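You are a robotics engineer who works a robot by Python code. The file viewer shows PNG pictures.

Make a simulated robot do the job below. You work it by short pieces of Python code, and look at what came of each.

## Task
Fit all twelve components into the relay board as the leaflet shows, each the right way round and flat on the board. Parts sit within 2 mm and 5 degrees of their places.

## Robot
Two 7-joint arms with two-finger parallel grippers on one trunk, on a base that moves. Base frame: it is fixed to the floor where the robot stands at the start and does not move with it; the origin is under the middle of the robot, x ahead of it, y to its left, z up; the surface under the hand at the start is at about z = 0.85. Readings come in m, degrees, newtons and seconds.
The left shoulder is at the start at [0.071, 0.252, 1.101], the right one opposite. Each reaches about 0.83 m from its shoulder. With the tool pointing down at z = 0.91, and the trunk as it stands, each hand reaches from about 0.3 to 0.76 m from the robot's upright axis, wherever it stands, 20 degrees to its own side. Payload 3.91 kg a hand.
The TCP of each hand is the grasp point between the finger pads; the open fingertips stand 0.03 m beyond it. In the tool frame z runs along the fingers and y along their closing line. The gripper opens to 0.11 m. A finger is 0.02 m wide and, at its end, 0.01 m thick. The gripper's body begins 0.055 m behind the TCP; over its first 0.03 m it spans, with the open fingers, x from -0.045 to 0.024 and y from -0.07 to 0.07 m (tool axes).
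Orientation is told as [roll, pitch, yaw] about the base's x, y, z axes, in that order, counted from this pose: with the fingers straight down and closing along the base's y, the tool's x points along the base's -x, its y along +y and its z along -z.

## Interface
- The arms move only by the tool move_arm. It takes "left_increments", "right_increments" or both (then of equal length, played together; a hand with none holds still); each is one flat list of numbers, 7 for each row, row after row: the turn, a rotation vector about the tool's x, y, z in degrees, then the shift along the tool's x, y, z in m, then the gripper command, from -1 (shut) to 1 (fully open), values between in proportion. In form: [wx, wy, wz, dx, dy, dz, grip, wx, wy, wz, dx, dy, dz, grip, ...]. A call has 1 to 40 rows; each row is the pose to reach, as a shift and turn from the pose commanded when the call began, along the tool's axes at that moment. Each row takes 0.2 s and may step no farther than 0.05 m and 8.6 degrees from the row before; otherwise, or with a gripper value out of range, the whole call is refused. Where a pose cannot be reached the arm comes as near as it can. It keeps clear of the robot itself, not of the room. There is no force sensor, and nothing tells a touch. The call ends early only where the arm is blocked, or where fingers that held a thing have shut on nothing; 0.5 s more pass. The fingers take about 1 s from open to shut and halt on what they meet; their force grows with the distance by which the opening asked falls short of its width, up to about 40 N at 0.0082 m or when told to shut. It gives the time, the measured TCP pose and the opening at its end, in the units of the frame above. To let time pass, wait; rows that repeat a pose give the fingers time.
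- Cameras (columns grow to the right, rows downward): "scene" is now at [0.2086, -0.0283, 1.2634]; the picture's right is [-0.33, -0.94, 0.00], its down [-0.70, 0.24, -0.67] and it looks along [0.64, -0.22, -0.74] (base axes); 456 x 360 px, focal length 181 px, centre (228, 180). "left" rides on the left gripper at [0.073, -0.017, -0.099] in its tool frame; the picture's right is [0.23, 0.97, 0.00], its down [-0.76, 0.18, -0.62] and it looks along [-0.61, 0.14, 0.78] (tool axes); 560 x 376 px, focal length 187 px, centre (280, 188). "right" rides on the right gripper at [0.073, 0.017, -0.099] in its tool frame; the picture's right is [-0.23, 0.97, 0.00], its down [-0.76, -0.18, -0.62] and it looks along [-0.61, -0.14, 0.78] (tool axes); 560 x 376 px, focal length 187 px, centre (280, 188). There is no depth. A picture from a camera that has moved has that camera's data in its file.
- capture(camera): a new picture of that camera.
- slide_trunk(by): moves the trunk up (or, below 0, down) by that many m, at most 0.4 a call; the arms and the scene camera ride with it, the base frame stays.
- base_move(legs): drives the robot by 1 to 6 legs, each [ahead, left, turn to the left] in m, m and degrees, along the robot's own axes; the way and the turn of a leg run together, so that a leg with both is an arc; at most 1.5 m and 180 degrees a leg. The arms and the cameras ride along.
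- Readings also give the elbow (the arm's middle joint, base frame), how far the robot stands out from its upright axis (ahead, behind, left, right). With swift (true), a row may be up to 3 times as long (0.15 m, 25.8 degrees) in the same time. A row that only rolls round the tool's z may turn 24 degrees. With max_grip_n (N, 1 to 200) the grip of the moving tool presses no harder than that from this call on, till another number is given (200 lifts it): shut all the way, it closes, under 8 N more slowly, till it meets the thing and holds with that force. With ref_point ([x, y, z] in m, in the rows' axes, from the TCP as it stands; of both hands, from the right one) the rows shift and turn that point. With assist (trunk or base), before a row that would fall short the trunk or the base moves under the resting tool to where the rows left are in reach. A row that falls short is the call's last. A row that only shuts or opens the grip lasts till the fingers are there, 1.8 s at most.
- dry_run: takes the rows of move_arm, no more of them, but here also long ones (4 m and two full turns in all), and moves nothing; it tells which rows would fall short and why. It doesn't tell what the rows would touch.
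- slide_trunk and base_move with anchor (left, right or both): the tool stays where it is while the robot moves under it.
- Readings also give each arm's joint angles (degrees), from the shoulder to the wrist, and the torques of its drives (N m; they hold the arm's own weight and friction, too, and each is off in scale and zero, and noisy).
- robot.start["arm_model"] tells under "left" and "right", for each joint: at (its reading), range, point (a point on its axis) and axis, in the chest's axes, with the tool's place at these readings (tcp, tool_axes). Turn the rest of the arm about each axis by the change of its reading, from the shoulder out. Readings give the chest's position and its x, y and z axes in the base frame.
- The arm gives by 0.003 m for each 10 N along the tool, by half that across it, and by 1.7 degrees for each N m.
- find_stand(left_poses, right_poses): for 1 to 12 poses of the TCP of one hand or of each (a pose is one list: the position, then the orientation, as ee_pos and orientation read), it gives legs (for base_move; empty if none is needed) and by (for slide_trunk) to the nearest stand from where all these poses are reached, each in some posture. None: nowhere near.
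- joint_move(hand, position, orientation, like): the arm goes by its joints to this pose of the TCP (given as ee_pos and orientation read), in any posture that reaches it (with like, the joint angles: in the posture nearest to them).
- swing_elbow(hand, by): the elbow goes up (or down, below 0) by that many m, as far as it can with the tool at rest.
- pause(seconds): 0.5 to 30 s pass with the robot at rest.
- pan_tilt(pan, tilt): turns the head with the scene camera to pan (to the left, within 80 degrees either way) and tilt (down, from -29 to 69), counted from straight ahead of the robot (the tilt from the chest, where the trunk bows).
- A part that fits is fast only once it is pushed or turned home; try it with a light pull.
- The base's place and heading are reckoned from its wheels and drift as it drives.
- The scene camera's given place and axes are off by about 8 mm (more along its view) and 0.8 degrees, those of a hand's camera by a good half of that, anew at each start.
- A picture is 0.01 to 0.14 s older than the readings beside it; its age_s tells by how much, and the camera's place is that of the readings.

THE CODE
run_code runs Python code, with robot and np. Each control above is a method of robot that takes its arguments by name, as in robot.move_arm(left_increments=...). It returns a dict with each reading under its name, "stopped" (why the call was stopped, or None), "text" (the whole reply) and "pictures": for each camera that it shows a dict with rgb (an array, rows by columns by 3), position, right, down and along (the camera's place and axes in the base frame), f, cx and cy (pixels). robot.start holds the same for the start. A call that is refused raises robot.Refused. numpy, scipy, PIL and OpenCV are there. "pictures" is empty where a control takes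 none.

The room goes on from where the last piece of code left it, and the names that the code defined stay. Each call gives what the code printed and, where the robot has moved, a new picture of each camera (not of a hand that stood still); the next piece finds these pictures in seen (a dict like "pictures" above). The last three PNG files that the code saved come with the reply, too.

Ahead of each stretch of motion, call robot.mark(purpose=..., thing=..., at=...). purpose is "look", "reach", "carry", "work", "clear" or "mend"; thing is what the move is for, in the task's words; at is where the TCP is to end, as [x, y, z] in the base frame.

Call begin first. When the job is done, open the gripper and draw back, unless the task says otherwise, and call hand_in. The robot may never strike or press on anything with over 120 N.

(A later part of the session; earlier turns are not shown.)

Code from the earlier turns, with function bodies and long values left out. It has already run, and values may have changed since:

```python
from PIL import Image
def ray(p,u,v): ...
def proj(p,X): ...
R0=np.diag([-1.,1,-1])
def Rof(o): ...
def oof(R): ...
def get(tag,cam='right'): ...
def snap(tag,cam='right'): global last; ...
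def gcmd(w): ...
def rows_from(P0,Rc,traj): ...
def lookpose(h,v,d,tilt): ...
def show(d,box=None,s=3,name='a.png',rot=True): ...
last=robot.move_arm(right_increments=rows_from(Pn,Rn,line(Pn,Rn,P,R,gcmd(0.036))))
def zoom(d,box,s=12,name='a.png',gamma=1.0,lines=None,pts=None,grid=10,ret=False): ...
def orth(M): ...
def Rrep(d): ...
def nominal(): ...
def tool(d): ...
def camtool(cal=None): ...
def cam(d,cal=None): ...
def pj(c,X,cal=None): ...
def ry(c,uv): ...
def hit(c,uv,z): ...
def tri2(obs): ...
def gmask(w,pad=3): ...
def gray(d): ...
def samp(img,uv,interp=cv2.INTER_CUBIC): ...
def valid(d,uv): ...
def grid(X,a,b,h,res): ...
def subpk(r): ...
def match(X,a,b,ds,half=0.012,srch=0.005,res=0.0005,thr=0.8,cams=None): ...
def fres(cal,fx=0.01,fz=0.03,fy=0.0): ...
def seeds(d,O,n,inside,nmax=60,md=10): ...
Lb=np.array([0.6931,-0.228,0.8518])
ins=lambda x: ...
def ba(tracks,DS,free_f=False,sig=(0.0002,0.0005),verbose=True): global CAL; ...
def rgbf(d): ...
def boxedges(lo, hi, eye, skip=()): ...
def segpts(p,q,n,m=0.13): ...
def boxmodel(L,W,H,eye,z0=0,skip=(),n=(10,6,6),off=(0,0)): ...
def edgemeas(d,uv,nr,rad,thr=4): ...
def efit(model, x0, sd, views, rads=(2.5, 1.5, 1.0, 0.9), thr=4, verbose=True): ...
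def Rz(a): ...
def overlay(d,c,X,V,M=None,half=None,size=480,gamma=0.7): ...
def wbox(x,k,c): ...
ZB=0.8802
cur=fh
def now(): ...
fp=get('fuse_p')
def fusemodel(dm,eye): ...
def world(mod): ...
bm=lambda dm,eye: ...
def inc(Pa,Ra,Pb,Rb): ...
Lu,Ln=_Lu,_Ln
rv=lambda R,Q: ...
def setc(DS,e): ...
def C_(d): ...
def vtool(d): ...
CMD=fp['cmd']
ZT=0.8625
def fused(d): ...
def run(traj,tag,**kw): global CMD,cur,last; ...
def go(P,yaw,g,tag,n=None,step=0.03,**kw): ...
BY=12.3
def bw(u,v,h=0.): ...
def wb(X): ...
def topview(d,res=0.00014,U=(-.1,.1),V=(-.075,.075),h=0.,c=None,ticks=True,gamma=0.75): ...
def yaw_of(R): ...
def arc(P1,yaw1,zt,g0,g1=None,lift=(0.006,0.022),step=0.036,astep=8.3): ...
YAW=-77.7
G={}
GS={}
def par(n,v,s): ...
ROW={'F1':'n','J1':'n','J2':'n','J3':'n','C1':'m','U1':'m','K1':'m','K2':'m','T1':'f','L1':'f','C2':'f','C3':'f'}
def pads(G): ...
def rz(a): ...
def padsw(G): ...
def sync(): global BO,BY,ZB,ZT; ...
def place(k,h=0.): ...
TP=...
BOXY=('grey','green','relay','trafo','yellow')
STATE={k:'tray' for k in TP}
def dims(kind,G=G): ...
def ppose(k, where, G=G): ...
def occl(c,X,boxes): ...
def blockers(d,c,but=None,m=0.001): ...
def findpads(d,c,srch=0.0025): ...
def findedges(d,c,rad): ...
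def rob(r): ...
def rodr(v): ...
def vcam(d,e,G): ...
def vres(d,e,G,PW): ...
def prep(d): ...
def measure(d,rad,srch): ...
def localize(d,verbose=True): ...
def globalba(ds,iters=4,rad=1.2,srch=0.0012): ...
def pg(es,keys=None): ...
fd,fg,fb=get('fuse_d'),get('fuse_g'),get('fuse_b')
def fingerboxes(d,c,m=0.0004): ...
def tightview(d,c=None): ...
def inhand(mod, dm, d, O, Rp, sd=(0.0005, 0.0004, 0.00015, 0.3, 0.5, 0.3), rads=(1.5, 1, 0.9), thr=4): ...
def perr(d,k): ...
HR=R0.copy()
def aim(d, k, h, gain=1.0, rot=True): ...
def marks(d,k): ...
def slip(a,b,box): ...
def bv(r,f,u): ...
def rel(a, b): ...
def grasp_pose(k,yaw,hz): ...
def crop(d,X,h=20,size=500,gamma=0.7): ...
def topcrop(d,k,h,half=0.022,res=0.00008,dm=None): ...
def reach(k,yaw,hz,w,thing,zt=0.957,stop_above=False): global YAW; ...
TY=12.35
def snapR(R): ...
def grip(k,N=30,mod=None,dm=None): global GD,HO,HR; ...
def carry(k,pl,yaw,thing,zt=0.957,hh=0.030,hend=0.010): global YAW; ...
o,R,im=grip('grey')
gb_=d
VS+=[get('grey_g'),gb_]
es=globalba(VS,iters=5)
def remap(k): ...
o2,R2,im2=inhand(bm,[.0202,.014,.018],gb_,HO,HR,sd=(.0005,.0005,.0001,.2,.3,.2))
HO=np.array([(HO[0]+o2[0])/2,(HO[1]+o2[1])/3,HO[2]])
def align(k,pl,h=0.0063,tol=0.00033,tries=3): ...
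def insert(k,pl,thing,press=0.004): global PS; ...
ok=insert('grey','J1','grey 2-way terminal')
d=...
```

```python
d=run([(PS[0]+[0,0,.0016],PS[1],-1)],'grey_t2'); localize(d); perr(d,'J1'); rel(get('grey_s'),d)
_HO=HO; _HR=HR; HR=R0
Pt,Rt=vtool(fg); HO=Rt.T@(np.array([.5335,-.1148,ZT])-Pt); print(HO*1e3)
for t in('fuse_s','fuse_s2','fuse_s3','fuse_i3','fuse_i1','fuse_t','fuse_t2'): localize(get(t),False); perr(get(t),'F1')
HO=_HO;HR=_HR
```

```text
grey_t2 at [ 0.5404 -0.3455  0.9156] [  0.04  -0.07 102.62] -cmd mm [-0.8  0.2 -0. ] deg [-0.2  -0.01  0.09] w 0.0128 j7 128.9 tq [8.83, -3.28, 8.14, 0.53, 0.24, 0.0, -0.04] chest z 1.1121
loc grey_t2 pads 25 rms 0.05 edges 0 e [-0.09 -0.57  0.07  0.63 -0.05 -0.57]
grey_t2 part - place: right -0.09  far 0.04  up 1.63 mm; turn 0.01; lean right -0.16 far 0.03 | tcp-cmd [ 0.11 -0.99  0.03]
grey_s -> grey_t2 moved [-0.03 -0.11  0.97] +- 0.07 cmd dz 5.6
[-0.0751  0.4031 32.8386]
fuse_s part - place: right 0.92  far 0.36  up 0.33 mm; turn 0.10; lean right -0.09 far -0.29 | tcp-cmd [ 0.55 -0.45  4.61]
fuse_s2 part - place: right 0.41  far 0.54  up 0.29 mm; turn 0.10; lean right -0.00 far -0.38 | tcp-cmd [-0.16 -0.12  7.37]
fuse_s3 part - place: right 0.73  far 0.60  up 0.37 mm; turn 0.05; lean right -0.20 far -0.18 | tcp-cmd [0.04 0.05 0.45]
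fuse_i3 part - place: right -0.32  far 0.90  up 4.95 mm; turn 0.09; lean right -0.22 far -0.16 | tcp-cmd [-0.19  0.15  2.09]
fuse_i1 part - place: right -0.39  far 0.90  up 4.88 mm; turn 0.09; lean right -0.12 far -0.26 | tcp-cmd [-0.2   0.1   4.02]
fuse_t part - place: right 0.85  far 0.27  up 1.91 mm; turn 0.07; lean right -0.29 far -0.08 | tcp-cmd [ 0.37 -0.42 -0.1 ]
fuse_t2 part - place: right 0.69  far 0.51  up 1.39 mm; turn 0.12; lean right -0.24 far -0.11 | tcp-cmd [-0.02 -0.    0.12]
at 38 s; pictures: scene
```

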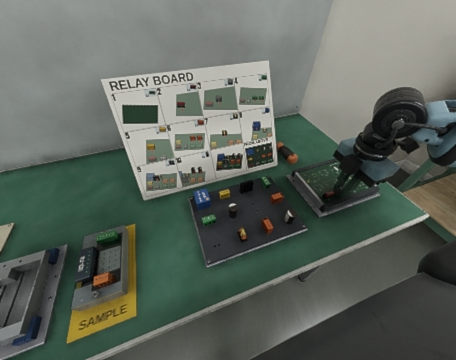

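```python
import copy
def testlens(ds):
    global pj,vres
    G0=dict(G);GS0=dict(GS);E0=[(d['e'].copy(),d['c']) for d in ds]; pj0=pj; vres0=vres
    par('lf',0,1.);par('lcx',0,1.);par('lcy',0,1.);par('lk',0,.003)
    K=[0,0,0,0]
    def pj(c,X,cal=None):
        Y=(np.asarray(X,float)-c[0])@c[1]; xy=Y[...,:2]/Y[...,2:3]; xy=xy*(1+K[3]*(xy**2).sum(-1,keepdims=True))
        return xy*(186.6+K[0])+[280+K[1],188+K[2]]
    def vres(d,e,G,PW):
        K[:]=G['lf'],G['lcx'],G['lcy'],G['lk']; return vres0(d,e,G,PW)
    es=globalba(ds,iters=7); pg(es,[n for n in G if n[0] in'cbfzlH'])
    Pt,Rt=vtool(GD); ho=Rt.T@(ppose('grey','tray')[0]-Pt); Pt,Rt=vtool(get('grey_s')); print('grey seat',(wb(Pt+Rt@ho)-wb(place('J1')))*1e3)
    Pt,Rt=vtool(fg); ho=Rt.T@(np.array([.5335,-.1148,ZT])-Pt); Pt,Rt=vtool(get('fuse_s')); print('fuse seat',(wb(Pt+Rt@ho)-wb(place('F1')))*1e3)
    G.clear();G.update(G0);GS.clear();GS.update(GS0);sync();pj=pj0;vres=vres0
    for d,(e,c) in zip(ds,E0): d['e']=e;d['c']=c
testlens(VS+[get('grey_s'),get('fuse_s')])
d=get('grey_s'); zoom(d,(255,130,315,190),12,'a.png',0.6); zoom(get('grey_g'),(255,130,315,190),12,'b.png',0.6)
```

```text
cost 550.2414372878641 2066
c0 4.29(0.23)  c1 -3.58(0.16)  c2 -0.35(0.35)  c3 1.08(1.19)  c4 0.16(0.88)  c5 0.97(0.81)  fx 9.49(0.10)  fy 0.85(0.12)  bx 587.76(0.21)  by -361.03(0.19)  bz 879.39(0.33)  byaw 12.57(0.06)  zt 862.63(0.36)  Hgrey 18.12(0.10)  Hgreen 18.09(0.09)  Hrelay 24.36(0.15)  Htrafo 30.85(0.09)  Hyellow 19.02(0.11)  lf 95.74(255.78)  lcx 412.95(175.34)  lcy -100.36(252.88)  lk 0.03(0.44)
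grey seat [-0.0111 -0.0219  0.6352]
fuse seat [0.9425 0.3656 0.3216]
at 38 s; pictures: a.png, b.png
```

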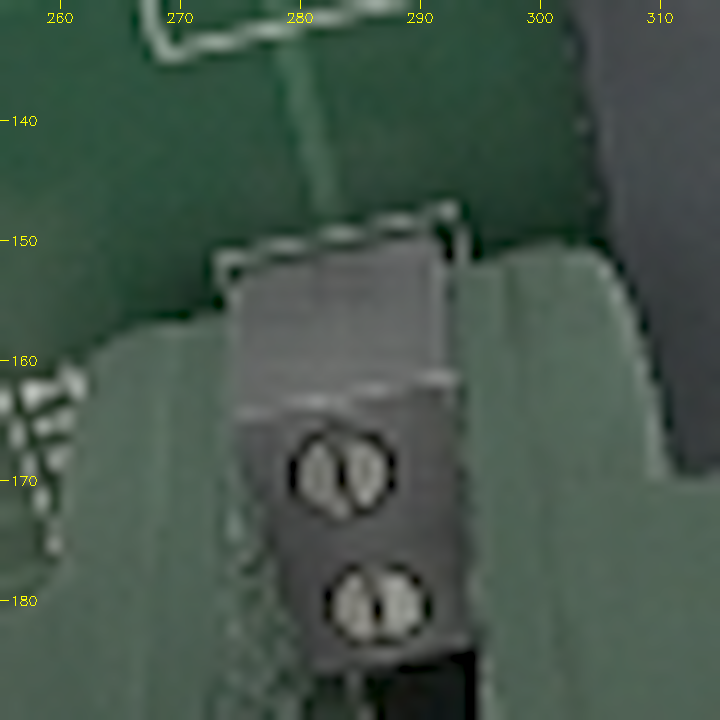

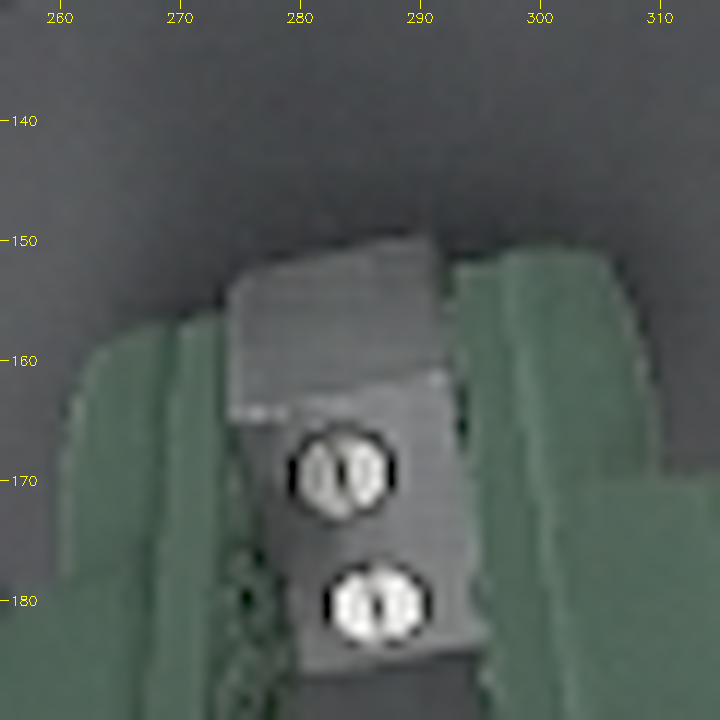

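```python
def vview(d):
    c=C_(d); v=dict(d); B_=blockers(d,c); v['vf']=lambda X,uv:valid(d,uv)&~occl(c,X,B_)&((X-c[0])@c[1][:,2]>0.03); return v,c
def railm(x,k,c):
    X=[];T=[]
    for v in(x[0],x[1],-x[0],-x[1]):
        a,t=segpts(bw(-.085,v,x[2]),bw(.085,v,x[2]),30,0.02);X.append(a);T.append(t)
    return np.vstack(X),np.vstack(T),np.ones(120,bool)
vs=[vview(get(t)) for t in('fuse_h','fuse_p','fuse_b','fuse_a','grey_b','grey_s')]
x,e,M=efit(railm,[.0602,.071,.002],[.001,.001,.002],vs,rads=(2,1.5,1,1));print('rail',x*1e3,e*1e3)
ims=[overlay(*vs[k],railm(x,k,0)[0],M[k][0],M[k],size=750) for k in(3,4)]
Image.fromarray(np.hstack(ims)).save('a.png')
TC=(ppose('grey','tray')[0]+ppose('greenB','tray')[0])/2
def traym(x,k,c):
    R=rz(x[2]-90);O=np.array([x[0],x[1],x[5]]);q=[O+R@[a*x[3]/2,b*x[4]/2,0] for a,b in((-1,-1),(1,-1),(1,1),(-1,1))];X=[];T=[]
    for i in range(4):
        a,t=segpts(q[i],q[(i+1)%4],40,0.02);X.append(a);T.append(t)
    return np.vstack(X),np.vstack(T),np.ones(160,bool)
gd=get('grey_d');print(((hit(C_(gd),[(234,132.5),(521,63.5)],ZT)-TC)@rz(TY-90)),((hit(C_(fp),[(115.5,50.5)],ZT)-TC)@rz(TY-90)))
vs=[vview(get(t)) for t in('stand','fuse_h','fuse_p','fuse_d','fuse_b','grey_d')]
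x,e,M=efit(traym,[TC[0],TC[1],TY,.248,.186,.8625],[.001,.001,.5,.002,.002,.001],vs,rads=(2,1.5,1,1));print('tray',x*1e3,e*1e3);XT=x
ims=[overlay(*vs[k],traym(x,k,0)[0],M[k][0],M[k],size=750,half=180) for k in(2,5)]
Image.fromarray(np.hstack(ims)).save('b.png')
```

```text
n [104, 71, 55, 44, 93, 91] rms 0.23
rail [60.7722 71.8551  1.7291] [0.0277 0.0298 0.0389]
[[-0.126  -0.094   0.    ]
 [-0.1266  0.0892  0.    ]] [[ 0.1224 -0.0926  0.    ]]
  n [131, 92, 64, 53, 21, 53] rms 0.19
tray [  526.2083   -84.6822 12530.8418   248.0172   185.9535   862.0654] [ 0.0414  0.0205 16.5621  0.0417  0.0904  0.0326]
at 38 s; pictures: a.png, b.png
```

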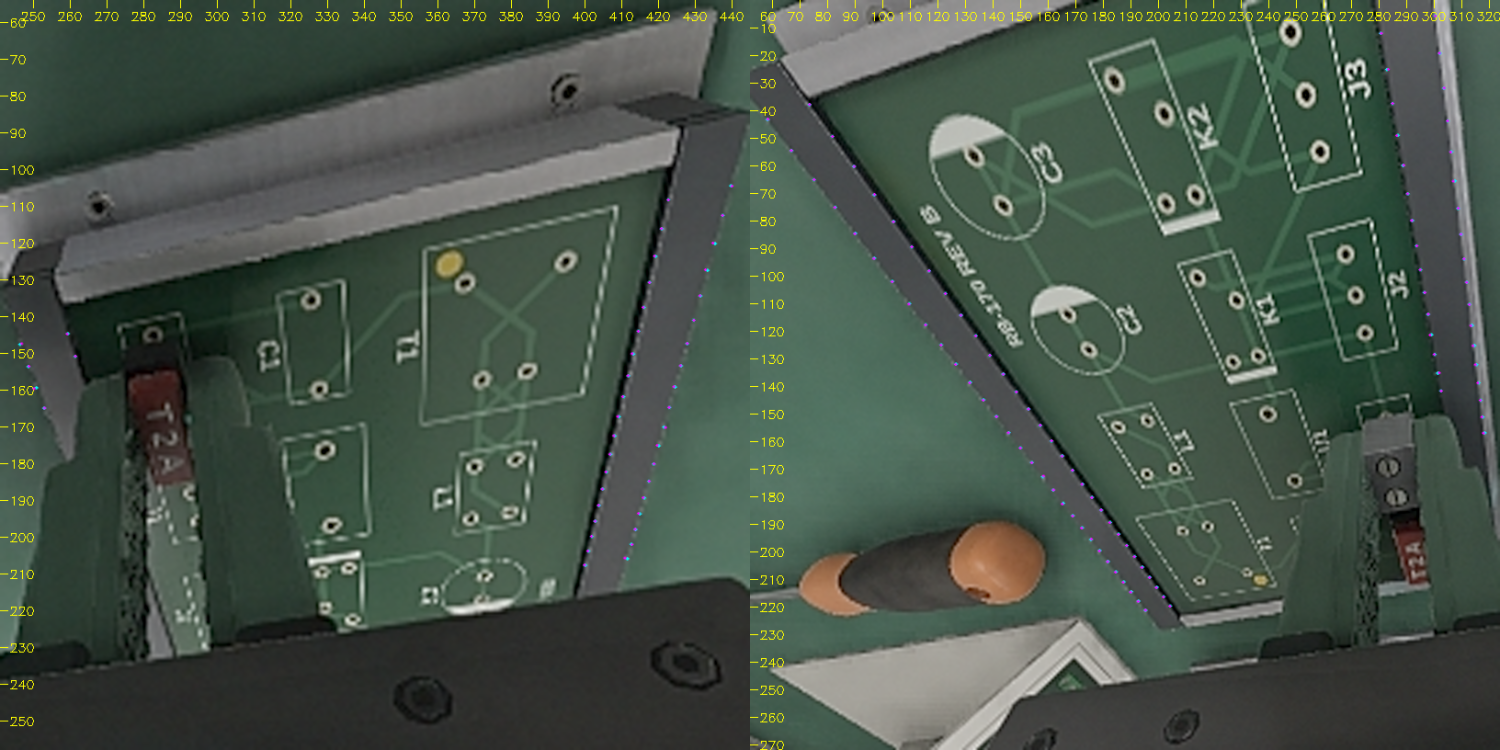

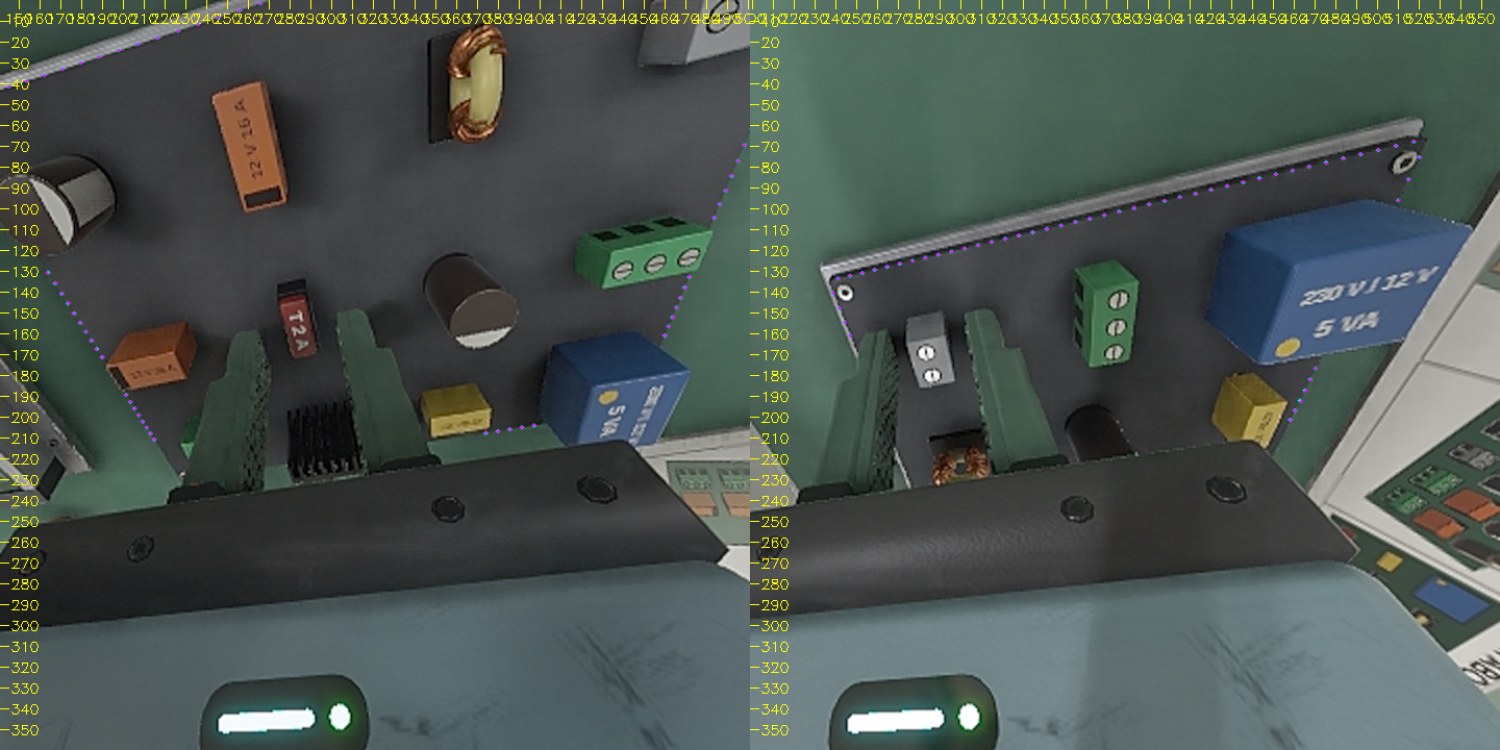

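```python
def release(k,pl,thing,dw=0.0056,up=None,seat=0.0):
    P,R=PS; P=P+[0,0,seat]; up=up or max(0.02,dims(TP[k][3])[2]-(HO[2]-0.03)+0.012)
    robot.mark(purpose='clear',thing=thing,at=(P+[0,0,up]).tolist())
    g=gcmd(last['right_width']+dw); STATE[k]=pl
    d=run([(P,R,-1),(P,R,g),(P+[0,0,.006],R,g),(P+[0,0,.004+up/2],R,g),(P+[0,0,up],R,g)],k+'_r'); localize(d); return d
robot.mark(purpose='work',thing='grey 2-way terminal',at=PS[0].tolist())
d=run([(PS[0]+[0,0,-.002],PS[1],-1)],'grey_s2'); localize(d); perr(d,'J1')
d=release('grey','J1','grey 2-way terminal',seat=0.0)
Image.fromarray(np.hstack([topcrop(d,'J1',0.0187,dm=(.0202,.014)),topcrop(d,'J1',0,dm=(.0202,.014)),topcrop(d,'F1',0.0146,dm=(.026,.010))])).save('a.png')
```

```text
grey_s2 at [ 0.5408 -0.3456  0.9143] [  0.01  -0.15 102.56] -cmd mm [-0.5  0.1  2.3] deg [-0.12 -0.01  0.03] w 0.0128 j7 128.9 tq [6.62, -3.26, 6.65, 0.51, 0.16, -0.34, -0.05] chest z 1.1122
loc grey_s2 pads 25 rms 0.05 edges 0 e [-0.43 -0.42  0.48 -0.45 -0.21  0.03]
grey_s2 part - place: right -0.12  far 0.12  up 0.73 mm; turn -0.02; lean right -0.15 far 0.01 | tcp-cmd [ 0.09 -0.92  2.73]
grey_r at [ 0.5395 -0.3465  0.9389] [ -0.01  -0.06 102.54] -cmd mm [-1.8 -0.8 -0.8] deg [-0.2  -0.06  0.01] w 0.0179 j7 128.9 tq [8.21, -4.55, 7.86, 0.02, 0.22, -0.05, -0.06] chest z 1.1122
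loc grey_r pads 26 rms 0.05 edges 0 e [ 0.66  0.33  0.66  0.17 -0.29  0.21]
at 40 s; pictures: scene, right, a.png
```

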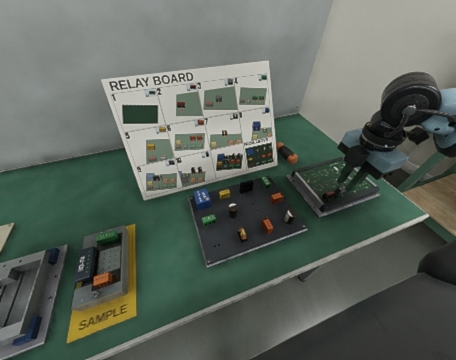

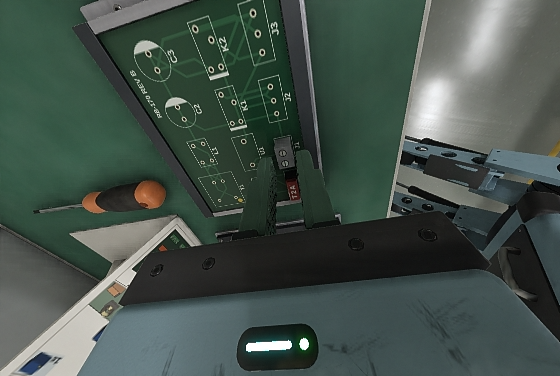

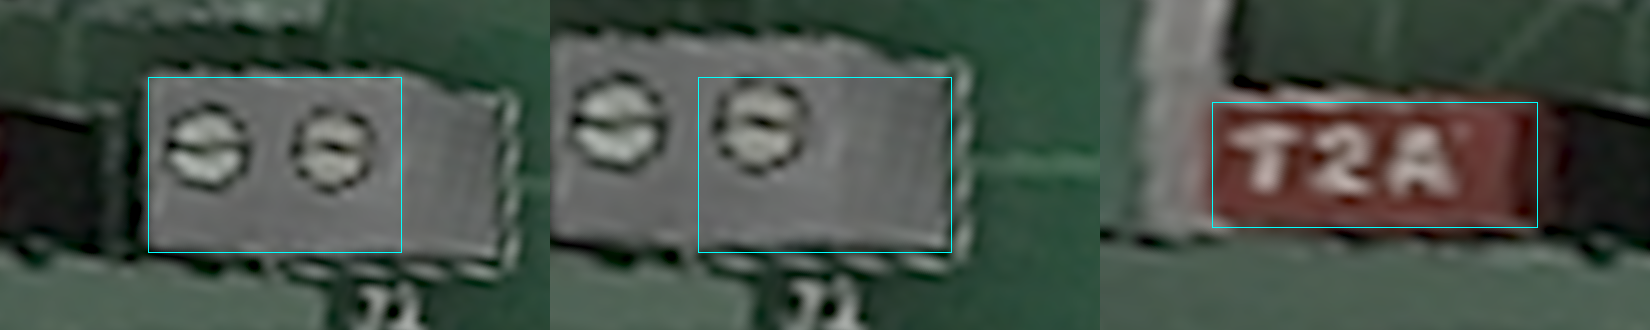

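```python
PP=np.array([280.35,188.0])
def pj(c,X,cal=None):
    Y=(np.asarray(X,float)-c[0])@c[1]; return Y[...,:2]/Y[...,2:3]*186.6+PP
def ry(c,uv):
    xy=(np.asarray(uv,float)-PP)/186.6; v=np.concatenate([xy,np.ones_like(xy[...,:1])],-1)@c[1].T
    return v/np.linalg.norm(v,axis=-1,keepdims=True)
par('tx',XT[0],.002);par('ty',XT[1],.002);par('zs',XT[5],.002);par('tyaw',XT[2],1)
for k in TP:
    par('x'+k,0,.00025);par('y'+k,0,.00025);par('a'+k,0,.3)
    if TP[k][3] in BOXY: par('ru'+k,0,.0005);par('rv'+k,0,.0005);par('rh'+k,0,.0004);par('ab'+k,0,1.5)
par('rail0',.06077,.0003);par('rail1',.07186,.0003);par('railh',.00173,.0003)
def ppose(k,where,G=G):
    if where=='tray':
        R=rz(G['tyaw']-90); r_,c_=TP[k][:2]
        return np.array([G['tx'],G['ty'],G['zt']])+R@[(c_-1.5)*.062+G['x'+k],(r_-1)*.062+G['y'+k],0],rz(G['tyaw']-90+TP[k][2]+G['a'+k])
    R=rz(G['byaw']-90)
    return np.array([G['bx'],G['by'],G['bz']])+R@[G['u'+where]+G.get('ru'+k,0),G['v'+ROW[where]]+G.get('rv'+k,0),G['zt']-G['zs']+G.get('rh'+k,0)],rz(G['byaw']-90+G.get('ab'+k,0))
_q=np.array([(-1,-1,0),(1,-1,0),(1,1,0),(-1,1,0)])*[.124,.093,0]; _s=[segpts(_q[i],_q[(i+1)%4],32,0.02) for i in range(4)]
TRX,TRT=np.vstack([a for a,b in _s]),np.vstack([b for a,b in _s])
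_u=np.linspace(-.082,.082,20)
def fixedpts(k,G):
    if k=='TRAY': R=rz(G['tyaw']-90); return np.array([G['tx'],G['ty'],G['zs']])+TRX@R.T,TRT@R.T
    R=rz(G['byaw']-90); X=np.c_[np.tile(_u,4),np.repeat([G['rail0'],G['rail1'],-G['rail0'],-G['rail1']],20),np.full(80,G['railh'])]
    return np.array([G['bx'],G['by'],G['bz']])+X@R.T,np.tile(R[:,0],(80,1))
def findedges(d,c,rad):
    out={}
    for k,wh in list(d['state'].items())+[('TRAY',0),('RAIL',0)]:
        if wh==0:
            X,T=fixedpts(k,G); V=(X-c[0])@c[1][:,2]>0.04; key=np.arange(len(X))
            if V.sum()<6: continue
            X=np.where(V[:,None],X,X[V][0])
        else:
            kind=TP[k][3]
            if wh=='hand' or kind not in BOXY: continue
            O,R=ppose(k,wh);dm=dims(kind)
            if (O-c[0])@c[1][:,2]<0.05: continue
            Xl,T,V=boxmodel(*dm,(c[0]-O)@R,n=(8,5,4)); X=O+Xl@R.T; T=T@R.T; key=Xl/dm
            if wh!='tray': V=V&(Xl[:,2]>0.005)
        uv=pj(c,X); t=pj(c,X+T*1e-4)-uv; ln=np.linalg.norm(t,axis=1); nr=(t/ln[:,None])[:,::-1]*[1,-1]
        V=V&valid(d,uv)&~occl(c,X,blockers(d,c,k))&(ln>0.03)
        if V.sum()<8: continue
        if wh!=0:
            D=uv[None]-uv[:,None]; dn=np.abs((D*nr[:,None]).sum(2)); dt=np.sqrt(np.maximum((D**2).sum(2)-dn**2,0))
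            V&=~((dn>0.02)&(dn<2.2)&(dt<2.5)&V[None]&(np.abs(nr@nr.T)>0.9)).any(1)
        o,ok=edgemeas(d,np.clip(uv,-50,700),nr,rad,6); ok&=V
        if ok.sum()>5: out[k]=(key[ok],(uv+nr*o[:,None])[ok],nr[ok])
    return out
def vres(d,e,G,PW):
    c=vcam(d,e,G); r=[e[:3]/0.0005,e[3:]/0.0007]
    if len(d['pads']): r.append(rob(((pj(c,PW[d['pads'][:,0].astype(int)])-d['pads'][:,1:3])/d['pads'][:,3:]).ravel()))
    for k,(Xn,uv,nr) in d['edges'].items():
        if k in('TRAY','RAIL'): X=fixedpts(k,G)[0][Xn]
        else: O,R=ppose(k,d['state'][k],G); X=O+(Xn*dims(TP[k][3],G))@R.T
        r.append(0.55*rob(((pj(c,X)-uv)*nr).sum(1)/0.25))
    return np.concatenate(r)
VS+=[get('grey_r')]
import time; t0=time.time(); es=globalba(VS,iters=4); es=globalba(VS,iters=3); pg(es); print(time.time()-t0)
```

```text
cost 907.09677058728 3140
cost 856.573940142518 3161
c0 4.24(0.16)  c1 -3.65(0.13)  c2 -0.42(0.28)  c3 1.08(0.41)  c4 0.08(0.69)  c5 0.18(0.79)  fx 9.50(0.10)  fy 0.87(0.12)  bx 587.63(0.22)  by -360.93(0.18)  bz 879.59(0.31)  byaw 12.57(0.06)  uJ2 17.00(0.02)  dvJ2 -0.00(0.02)  uJ3 59.01(0.02)  dvC1 -0.01(0.02)  dvU1 0.00(0.02)  uK1 18.99(0.02)  dvK1 0.00(0.02)  uK2 58.99(0.02)  dvK2 0.00(0.02)  uT1 -60.00(0.02)  dvT1 0.01(0.02)  uL1 -12.99(0.02)  dvL1 -0.01(0.02)  uC2 24.96(0.05)  uC3 60.96(0.05)  vn -43.01(0.02)  vm -8.00(0.02)  vf 34.01(0.02)  pF 10.99(0.02)  pJ 5.08(0.01)  pC 11.23(0.02)  pU 12.70(0.03)  pK 11.50(0.02)  pK2 4.00(0.02)  pKv 3.81(0.02)  pT 12.49(0.02)  pT1 10.02(0.02)  pT2 5.00(0.02)  pL 8.99(0.02)  pLv 4.98(0.02)  pE 5.00(0.03)  zt 862.54(0.32)  tyaw 12.56(0.06)  xgrey 0.01(0.06)  ygrey -0.17(0.07)  agrey 0.00(0.20)  xrelayA 0.01(0.06)  yrelayA 0.10(0.06)  arelayA -0.03(0.19)  xgreenA -0.00(0.05)  ygreenA -0.07(0.07)  agreenA 0.01(0.15)  xrelayB -0.30(0.09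)  yrelayB -0.14(0.08)  arelayB -0.15(0.21)  xtrafo 0.06(0.05)  ytrafo -0.21(0.09)  atrafo -0.00(0.13)  xyellow 0.01(0.12)  yyellow -0.09(0.10)  ayellow -0.07(0.26)  xgreenB 0.01(0.18)  ygreenB -0.23(0.19)  Lgrey 20.21(0.08)  Wgrey 13.87(0.11)  Hgrey 18.13(0.09)  Lgreen 30.11(0.08)  Wgreen 13.60(0.06)  Hgreen 18.12(0.08)  Lrelay 28.12(0.09)  Wrelay 12.86(0.06)  Hrelay 24.27(0.13)  Ltrafo 40.67(0.12)  Wtrafo 34.13(0.08)  Htrafo 30.87(0.08)  Lyellow 25.40(0.24)  Wyellow 11.81(0.13)  Hyellow 19.03(0.10)  tx 526.11(0.20)  ty -84.72(0.15)  zs 861.96(0.32)  rugrey 0.12(0.24)  rvgrey 0.27(0.18)  abgrey -0.25(0.94)  rail0 60.77(0.05)  rail1 71.90(0.06)  railh 1.75(0.07)
4.0418665409088135
at 40 s; pictures: none, as the robot has not moved
```

```python
import glob
fs=sorted(glob.glob('pics/*_scene.png')); print(fs[-12:])
sn=get('fuse_h','scene'); Pt,Rt=vtool(get('grey_d'))
for uv in [(149,219),(158,205),(163,223),(172,212),(168,205)]:
    v=ray(sn,*uv)
    for y in(0.0,0.03):
        t=((Pt+Rt[:,1]*y-sn['position'])@Rt[:,1])/(v@Rt[:,1]); print(uv,y,Rt.T@(sn['position']+t*v-Pt))
print(proj(sn,C_(get('grey_d'))[0]))
s_=snap('g','scene'); zoom(s_,(280,90,440,230),7,'a.png',0.7,pts=[proj(s_,C_(cur)[0])])
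R=Rof([0,0,-167.5]);P=grasp_pose('greenB',0,.0345); print([round(float((P+R@p-Lb)@Ln),4) for p in([.078,.013,-.099],[.11,0,-.085],[.12,0,-.1],[.024,.07,-.055])])
```

```text
['pics/054_scene.png', 'pics/061_scene.png', 'pics/064_scene.png', 'pics/067_scene.png', 'pics/072_scene.png', 'pics/077_scene.png', 'pics/081_scene.png', 'pics/087_scene.png', 'pics/090_scene.png', 'pics/097_scene.png', 'pics/100_scene.png', 'pics/105_scene.png']
(149, 219) 0.0 [ 0.0935  0.     -0.1279]
(149, 219) 0.03 [ 0.1055  0.03   -0.0856]
(158, 205) 0.0 [ 0.073   0.     -0.1547]
(158, 205) 0.03 [ 0.0813  0.03   -0.1172]
(163, 223) 0.0 [ 0.0786 -0.     -0.1071]
(163, 223) 0.03 [ 0.0879  0.03   -0.0612]
(172, 212) 0.0 [ 0.0593 -0.     -0.1295]
(172, 212) 0.03 [ 0.0652  0.03   -0.0875]
(168, 205) 0.0 [ 0.0606  0.     -0.1488]
(168, 205) 0.03 [ 0.0667  0.03   -0.1102]
[164.1116 218.3803]
[0.0641, 0.0295, 0.028, 0.0891]
at 40 s; pictures: a.png
```

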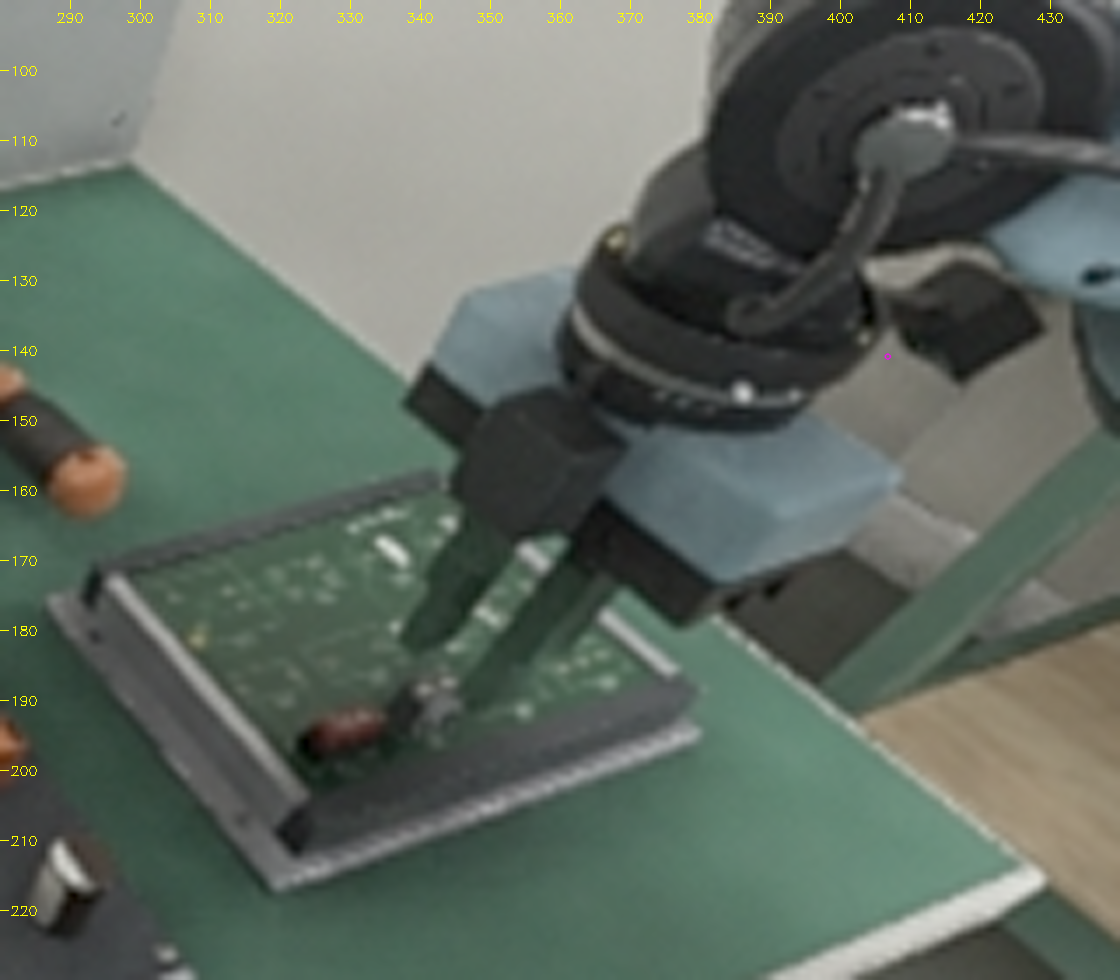

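```python
TY=G['tyaw']
def seat(): return np.array([0,0,G['zt']-G['zs']])
def handfit(k,d,mod=None,dm=None,**kw):
    o,R,im=inhand(mod or bm,dims(TP[k][3]) if dm is None else dm,d,HO-seat(),HR,sd=(.0005,.0005,.0001,.2,.3,.2),**kw); return o+seat(),R,im
def grip(k,N=30):
    global HO,HR,GD
    d=run([(*CMD,-1)],k+'_g',max_grip_n=N); STATE[k]='hand'; d['hz']=CMD[0][2]-ZT; Pt,Rt=localize(d); O,Rp=ppose(k,'tray'); GD=d
    HO=Rt.T@(O-seat()-Pt); Rp=Rt.T@Rp; HR=snapR(Rp); print('map: in tool',(HO*1e3).round(2),'up axis',np.degrees(Rp[:2,2]).round(2))
    HR=rodr([0,-Rp[0,2],0])@HR; return d
d=reach('greenB',TY-180,0.0345,0.028,'green 3-way terminal')
zoom(d,(245,125,325,205),11,'a.png',0.6)
```

```text
greenB_d at [ 0.6059 -0.162   0.8977] [  -0.2     0.04 -167.5 ] -cmd mm [-0.8  0.   0.7] deg [ 0.2   0.   -0.07] w 0.0276 j7 57.0 tq [14.87, -1.21, 8.6, 0.55, 0.06, -0.15, 0.01] chest z 1.1114
loc greenB_d pads 13 rms 0.09 edges 254 e [ 0.13 -0.76 -0.7   0.46  0.29  0.02]
part in tool [ 0.76 -0.44 34.5 ] tool [  -0.23    0.03 -167.5 ]
at 44 s; pictures: scene, right, a.png
```

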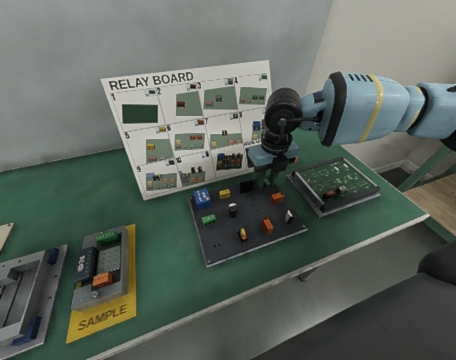

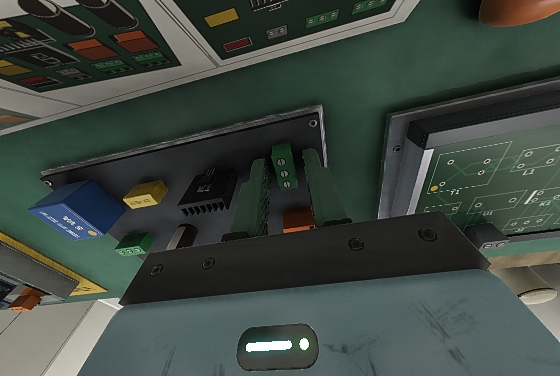

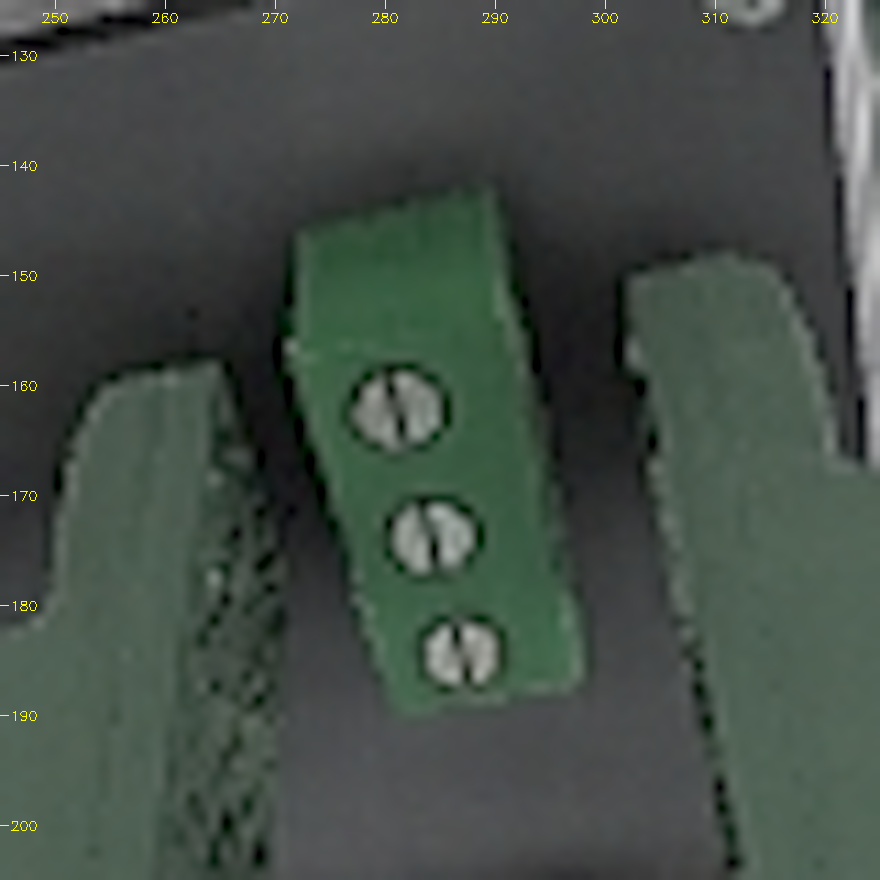

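```python
VS+=[get('greenB_d')]; es=globalba(VS,iters=3); pg(es,['c0','c1','c2','xgreenB','ygreenB','zt','zs'])
def fetch(k,pl,yaw,thing,zt=0.957,hh=0.030,N=30):
    global HO
    g=grip(k,N); o,R,im=handfit(k,g)
    assert abs(last['right_width']-dims(TP[k][3])[1]+0.001)<0.002
    d=carry(k,pl,yaw,thing,zt,hh); o2,R2,im2=handfit(k,d); sl=slip(g,d,(278,160,291,186)); print('slip',sl)
    Image.fromarray(np.hstack([im,im2])).save('a.png')
    if abs(o2[0]-HO[0])>0.0005 or abs(o2[1])>0.0007: print('CHECK'); return False
    HO=np.array([(2*HO[0]+o[0]+o2[0])/4,0,HO[2]]); print(HO*1e3)
    return align(k,pl)
print(fetch('greenB','J2',BY-270,'green 3-way terminal'))
```

```text
cost 959.9048433386479 3443
c0 4.27(0.15)  c1 -3.65(0.13)  c2 -0.41(0.27)  xgreenB -0.03(0.11)  ygreenB -0.23(0.12)  zt 862.56(0.30)  zs 862.01(0.30)
greenB_g at [ 0.6058 -0.1621  0.8977] [  -0.2     0.04 -167.53] -cmd mm [-0.8 -0.   0.6] deg [ 0.2  -0.   -0.09] w 0.0131 j7 57.0 tq [14.83, -1.65, 8.47, 0.32, 0.15, -0.15, -0.04] chest z 1.1114
loc greenB_g pads 13 rms 0.07 edges 219 e [-0.05 -0.65 -0.63  0.2   0.05  0.23]
map: in tool [ 1.   -0.46 35.02] up axis [ 0.04 -0.21]
  n [39] rms 0.30
greenB_g in hand mm [ 1.26 -0.08 34.51] +- [0.12 0.08 0.1 ] up axis deg [-0.08 -0.01] dturn [-0.01  0.12 -0.01]
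greenB_b at [ 0.548  -0.3865  0.9248] [  0.07  -0.01 102.62] -cmd mm [-0.7 -0.7  0.1] deg [0.04 0.08 0.02] w 0.0131 j7 121.1 tq [7.64, -4.17, 8.16, 0.71, 0.13, -0.11, -0.02] chest z 1.1112
loc greenB_b pads 17 rms 0.07 edges 63 e [-0.06  0.38  0.44 -0.04 -0.27  0.07]
greenB_b part - place: right 0.08  far -0.85  up 10.52 mm; turn 0.03; lean right 0.05 far 0.06 | tcp-cmd [ 0.12 -0.82  0.52]
  n [43] rms 0.26
greenB_b in hand mm [ 1.37 -0.17 34.44] +- [0.11 0.08 0.1 ] up axis deg [0.33 0.07] dturn [ 0.07 -0.29  0.08]
slip [0.01 0.05]
[ 1.1575  0.     35.0196]
greenB_a at [ 0.5495 -0.3867  0.9209] [  0.05   0.02 102.67] -cmd mm [-0.5 -1.4  0.4] deg [0.02 0.06 0.07] w 0.0131 j7 120.9 tq [7.8, -3.16, 8.0, 0.75, 0.09, -0.18, -0.02] chest z 1.1112
loc greenB_a pads 17 rms 0.06 edges 65 e [-0.22  0.43  0.11 -0.01 -0.01 -0.15]
greenB_a part - place: right 0.69  far -0.05  up 6.27 mm; turn 0.06; lean right 0.03 far 0.05 | tcp-cmd [ 0.78 -0.88  0.48]
greenB_a at [ 0.5497 -0.3853  0.921 ] [  0.02   0.01 102.64] -cmd mm [-0.2 -0.7  0.8] deg [0.02 0.03 0.04] w 0.0131 j7 121.1 tq [7.57, -4.15, 8.21, 0.62, 0.15, -0.1, -0.02] chest z 1.1112
loc greenB_a pads 17 rms 0.06 edges 65 e [-0.43 -0.1  -0.24 -0.18 -0.02 -0.07]
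greenB_a part - place: right -0.17  far 0.13  up 6.06 mm; turn 0.03; lean right 0.02 far 0.02 | tcp-cmd [ 0.61 -0.77  0.55]
True
at 50 s; pictures: scene, right, a.png
```

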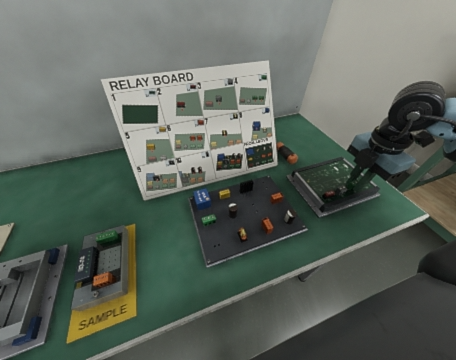

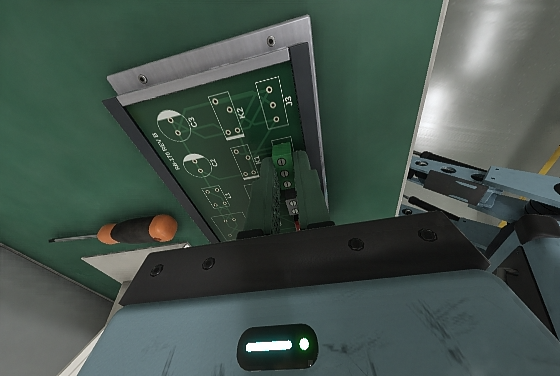

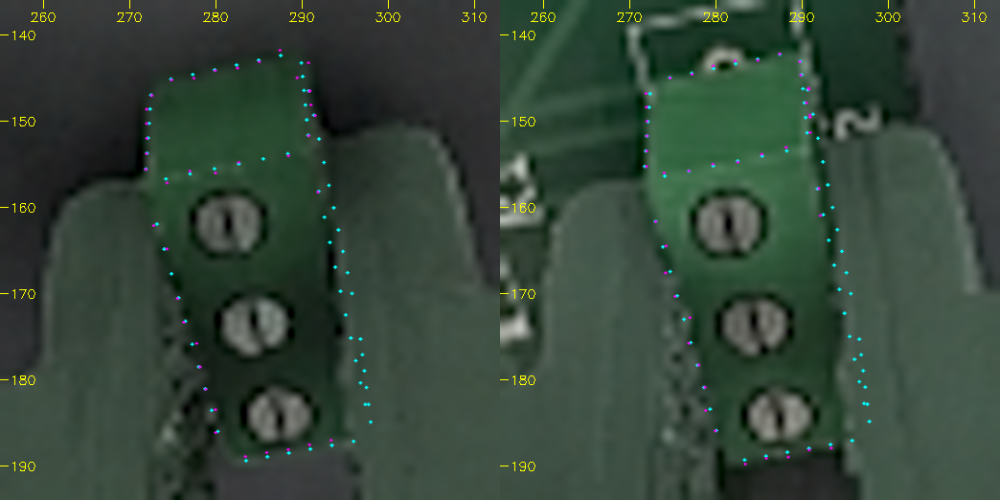

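```python
def finish(k,pl,thing,**kw):
    ok=insert(k,pl,thing); print(ok,'slip',slip(get(k+'_b'),cur,(278,160,291,186)))
    if not ok: return False
    d=release(k,pl,thing,seat=-0.0004,**kw); VS.append(d); es=globalba(VS,iters=3); dm=dims(TP[k][3])
    if 'ru'+k in G: print('placed',[round(G[n+k]*(1 if n=='ab' else 1e3),2) for n in('ru','rv','rh','ab')])
    Image.fromarray(np.hstack([topcrop(d,pl,dm[2]+seat()[2],half=.034,res=.0001,dm=dm),topcrop(d,pl,0,half=.034,res=.0001,dm=dm)])).save('b.png'); return True
finish('greenB','J2','green 3-way terminal')
```

```text
greenB_i at [ 0.5492 -0.3852  0.9171] [  0.07  -0.03 102.75] -cmd mm [-0.6 -0.3  0.7] deg [0.06 0.08 0.15] w 0.0131 j7 121.1 tq [7.73, -3.15, 7.97, 0.61, 0.13, -0.14, -0.03] chest z 1.1112
loc greenB_i pads 17 rms 0.08 edges 63 e [ 0.1  -0.21 -0.19 -0.11 -0.03 -0.6 ]
greenB_i part - place: right -0.23  far 0.20  up 2.13 mm; turn 0.12; lean right 0.07 far 0.07 | tcp-cmd [ 0.45 -0.56  0.47]
greenB_s at [ 0.5491 -0.3854  0.9146] [ -0.08   0.07 102.62] -cmd mm [-0.7 -0.5  4.4] deg [-0.01 -0.08  0.02] w 0.0131 j7 121.1 tq [4.98, -3.85, 5.78, 0.39, 0.08, -0.49, -0.06] chest z 1.1111
loc greenB_s pads 17 rms 0.07 edges 64 e [ 0.24  0.07  0.03 -0.06 -0.23  0.47]
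greenB_s part - place: right -0.25  far 0.28  up -0.07 mm; turn 0.05; lean right -0.04 far -0.09 | tcp-cmd [ 0.36 -0.58  4.47]
True slip [-0.01 -0.01]
greenB_r at [ 0.5491 -0.3859  0.9402] [ -0.04   0.06 102.68] -cmd mm [-0.7 -1.1  1.3] deg [-0.01 -0.04  0.08] w 0.019 j7 121.2 tq [8.18, -3.63, 8.15, 0.21, 0.17, -0.06, -0.07] chest z 1.1113
loc greenB_r pads 18 rms 0.05 edges 97 e [-0.07  0.49 -0.51  0.08 -0.14 -0.34]
cost 991.9174728734216 3588
placed [np.float64(0.12), np.float64(0.18), np.float64(0.21), np.float64(-0.89)]
at 54 s; pictures: scene, right, b.png
```

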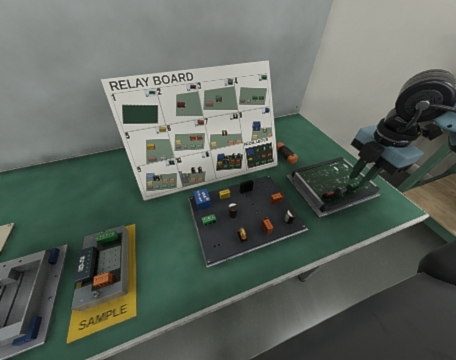

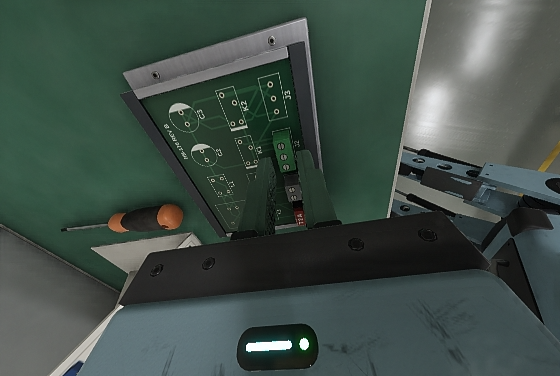

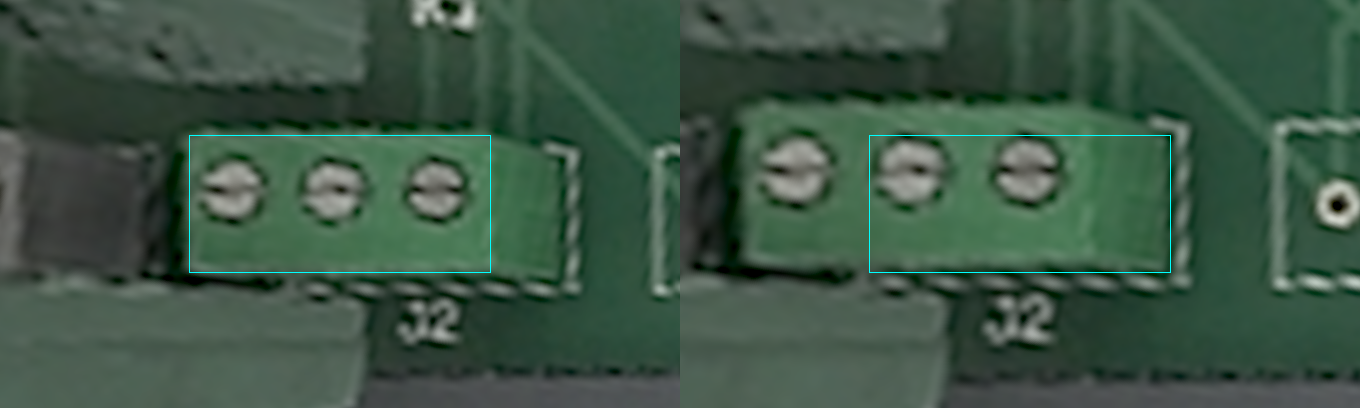

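```python
def centred(d,k,tol=0.0013):
    Pt,Rt=vtool(d); o=Rt.T@(ppose(k,'tray')[0]-Pt); return abs(o[1])<tol and abs(o[0])<0.002
d=reach('greenA',TY-90,0.0345,0.028,'green 3-way terminal')
if centred(d,'greenA'):
    VS.append(d); globalba(VS,iters=3)
    print(fetch('greenA','J3',BY-90,'green 3-way terminal'))
```

```text
greenA_d at [0.5047 0.0068 0.898 ] [ -0.06  -0.05 -77.37] -cmd mm [-1.1  0.8  1. ] deg [-0.06  0.05  0.06] w 0.028 j7 -4.6 tq [15.4, -0.53, 8.36, 0.61, 0.12, -0.18, -0.03] chest z 1.1113
loc greenA_d pads 0 rms 0.00 edges 132 e [ 0.06 -0.6  -0.52 -0.09  0.21 -0.04]
part in tool [-0.34  0.98 35.  ] tool [ -0.08  -0.05 -77.38]
cost 1019.3060499435176 3722
greenA_g at [0.5047 0.0067 0.8979] [ -0.06  -0.05 -77.37] -cmd mm [-1.1  0.7  0.9] deg [-0.06  0.05  0.06] w 0.0128 j7 -4.6 tq [15.53, -0.51, 8.24, 0.19, 0.16, -0.11, -0.02] chest z 1.1113
loc greenA_g pads 0 rms 0.00 edges 132 e [ 0.03 -0.59 -0.59 -0.01  0.1  -0.19]
map: in tool [-0.3   1.1  35.36] up axis [-0.05 -0.07]
  n [41] rms 0.25
greenA_g in hand mm [-0.13  0.19 34.83] +- [0.11 0.08 0.1 ] up axis deg [ 0.13 -0.02] dturn [-0.02 -0.18 -0.05]
greenA_b at [ 0.5564 -0.428   0.9256] [ -0.03  -0.06 -77.36] -cmd mm [-1.  -0.4  0.5] deg [-0.02  0.02  0.05] w 0.0127 j7 -67.0 tq [7.56, -1.58, 8.34, 0.76, 0.16, -0.2, -0.07] chest z 1.1108
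loc greenA_b pads 15 rms 0.04 edges 104 e [-0.08  0.22 -0.81 -0.06  0.36  0.61]
greenA_b part - place: right -0.08  far -1.13  up 9.73 mm; turn 0.08; lean right -0.01 far 0.05 | tcp-cmd [-0.09 -1.11 -0.27]
  n [42] rms 0.27
greenA_b in hand mm [-0.27  0.41 34.83] +- [0.11 0.08 0.1 ] up axis deg [-0.09  0.04] dturn [ 0.04  0.05 -0.01]
slip [-0.02  0.01]
[-0.2521  0.     35.3611]
greenA_a at [ 0.5594 -0.4271  0.9217] [ -0.05  -0.06 -77.37] -cmd mm [-0.3  0.3  0.1] deg [-0.03  0.04  0.03] w 0.0127 j7 -67.0 tq [7.45, -2.3, 8.33, 0.66, 0.09, -0.13, -0.02] chest z 1.1108
loc greenA_a pads 15 rms 0.05 edges 104 e [-0.    0.09  0.54  0.04  0.26  0.6 ]
greenA_a part - place: right -0.31  far 0.91  up 7.15 mm; turn 0.07; lean right -0.01 far 0.06 | tcp-cmd [-0.4  -0.19  0.59]
greenA_a at [ 0.5583 -0.428   0.9209] [  0.02  -0.09 -77.38] -cmd mm [-0.6 -0.1  0.5] deg [-0.04 -0.03  0.02] w 0.0127 j7 -67.1 tq [7.42, -1.76, 8.35, 0.79, 0.15, -0.19, -0.07] chest z 1.1108
loc greenA_a pads 15 rms 0.04 edges 102 e [0.01 0.04 0.19 0.18 0.35 0.71]
greenA_a part - place: right 0.38  far -0.35  up 6.06 mm; turn 0.06; lean right -0.03 far -0.01 | tcp-cmd [-0.03 -0.58  0.65]
greenA_a at [ 0.5582 -0.428   0.9208] [ -0.02  -0.1  -77.38] -cmd mm [-0.9 -0.6  0.7] deg [-0.06  0.    0.02] w 0.0127 j7 -67.1 tq [7.46, -2.1, 8.43, 0.51, 0.22, -0.12, -0.02] chest z 1.1108
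loc greenA_a pads 15 rms 0.04 edges 104 e [0.01 0.17 0.28 0.05 0.38 0.55]
greenA_a part - place: right 0.30  far -0.39  up 6.08 mm; turn 0.05; lean right -0.05 far 0.04 | tcp-cmd [ 0.26 -0.94  1.02]
False
at 66 s; pictures: scene, right, a.png
```

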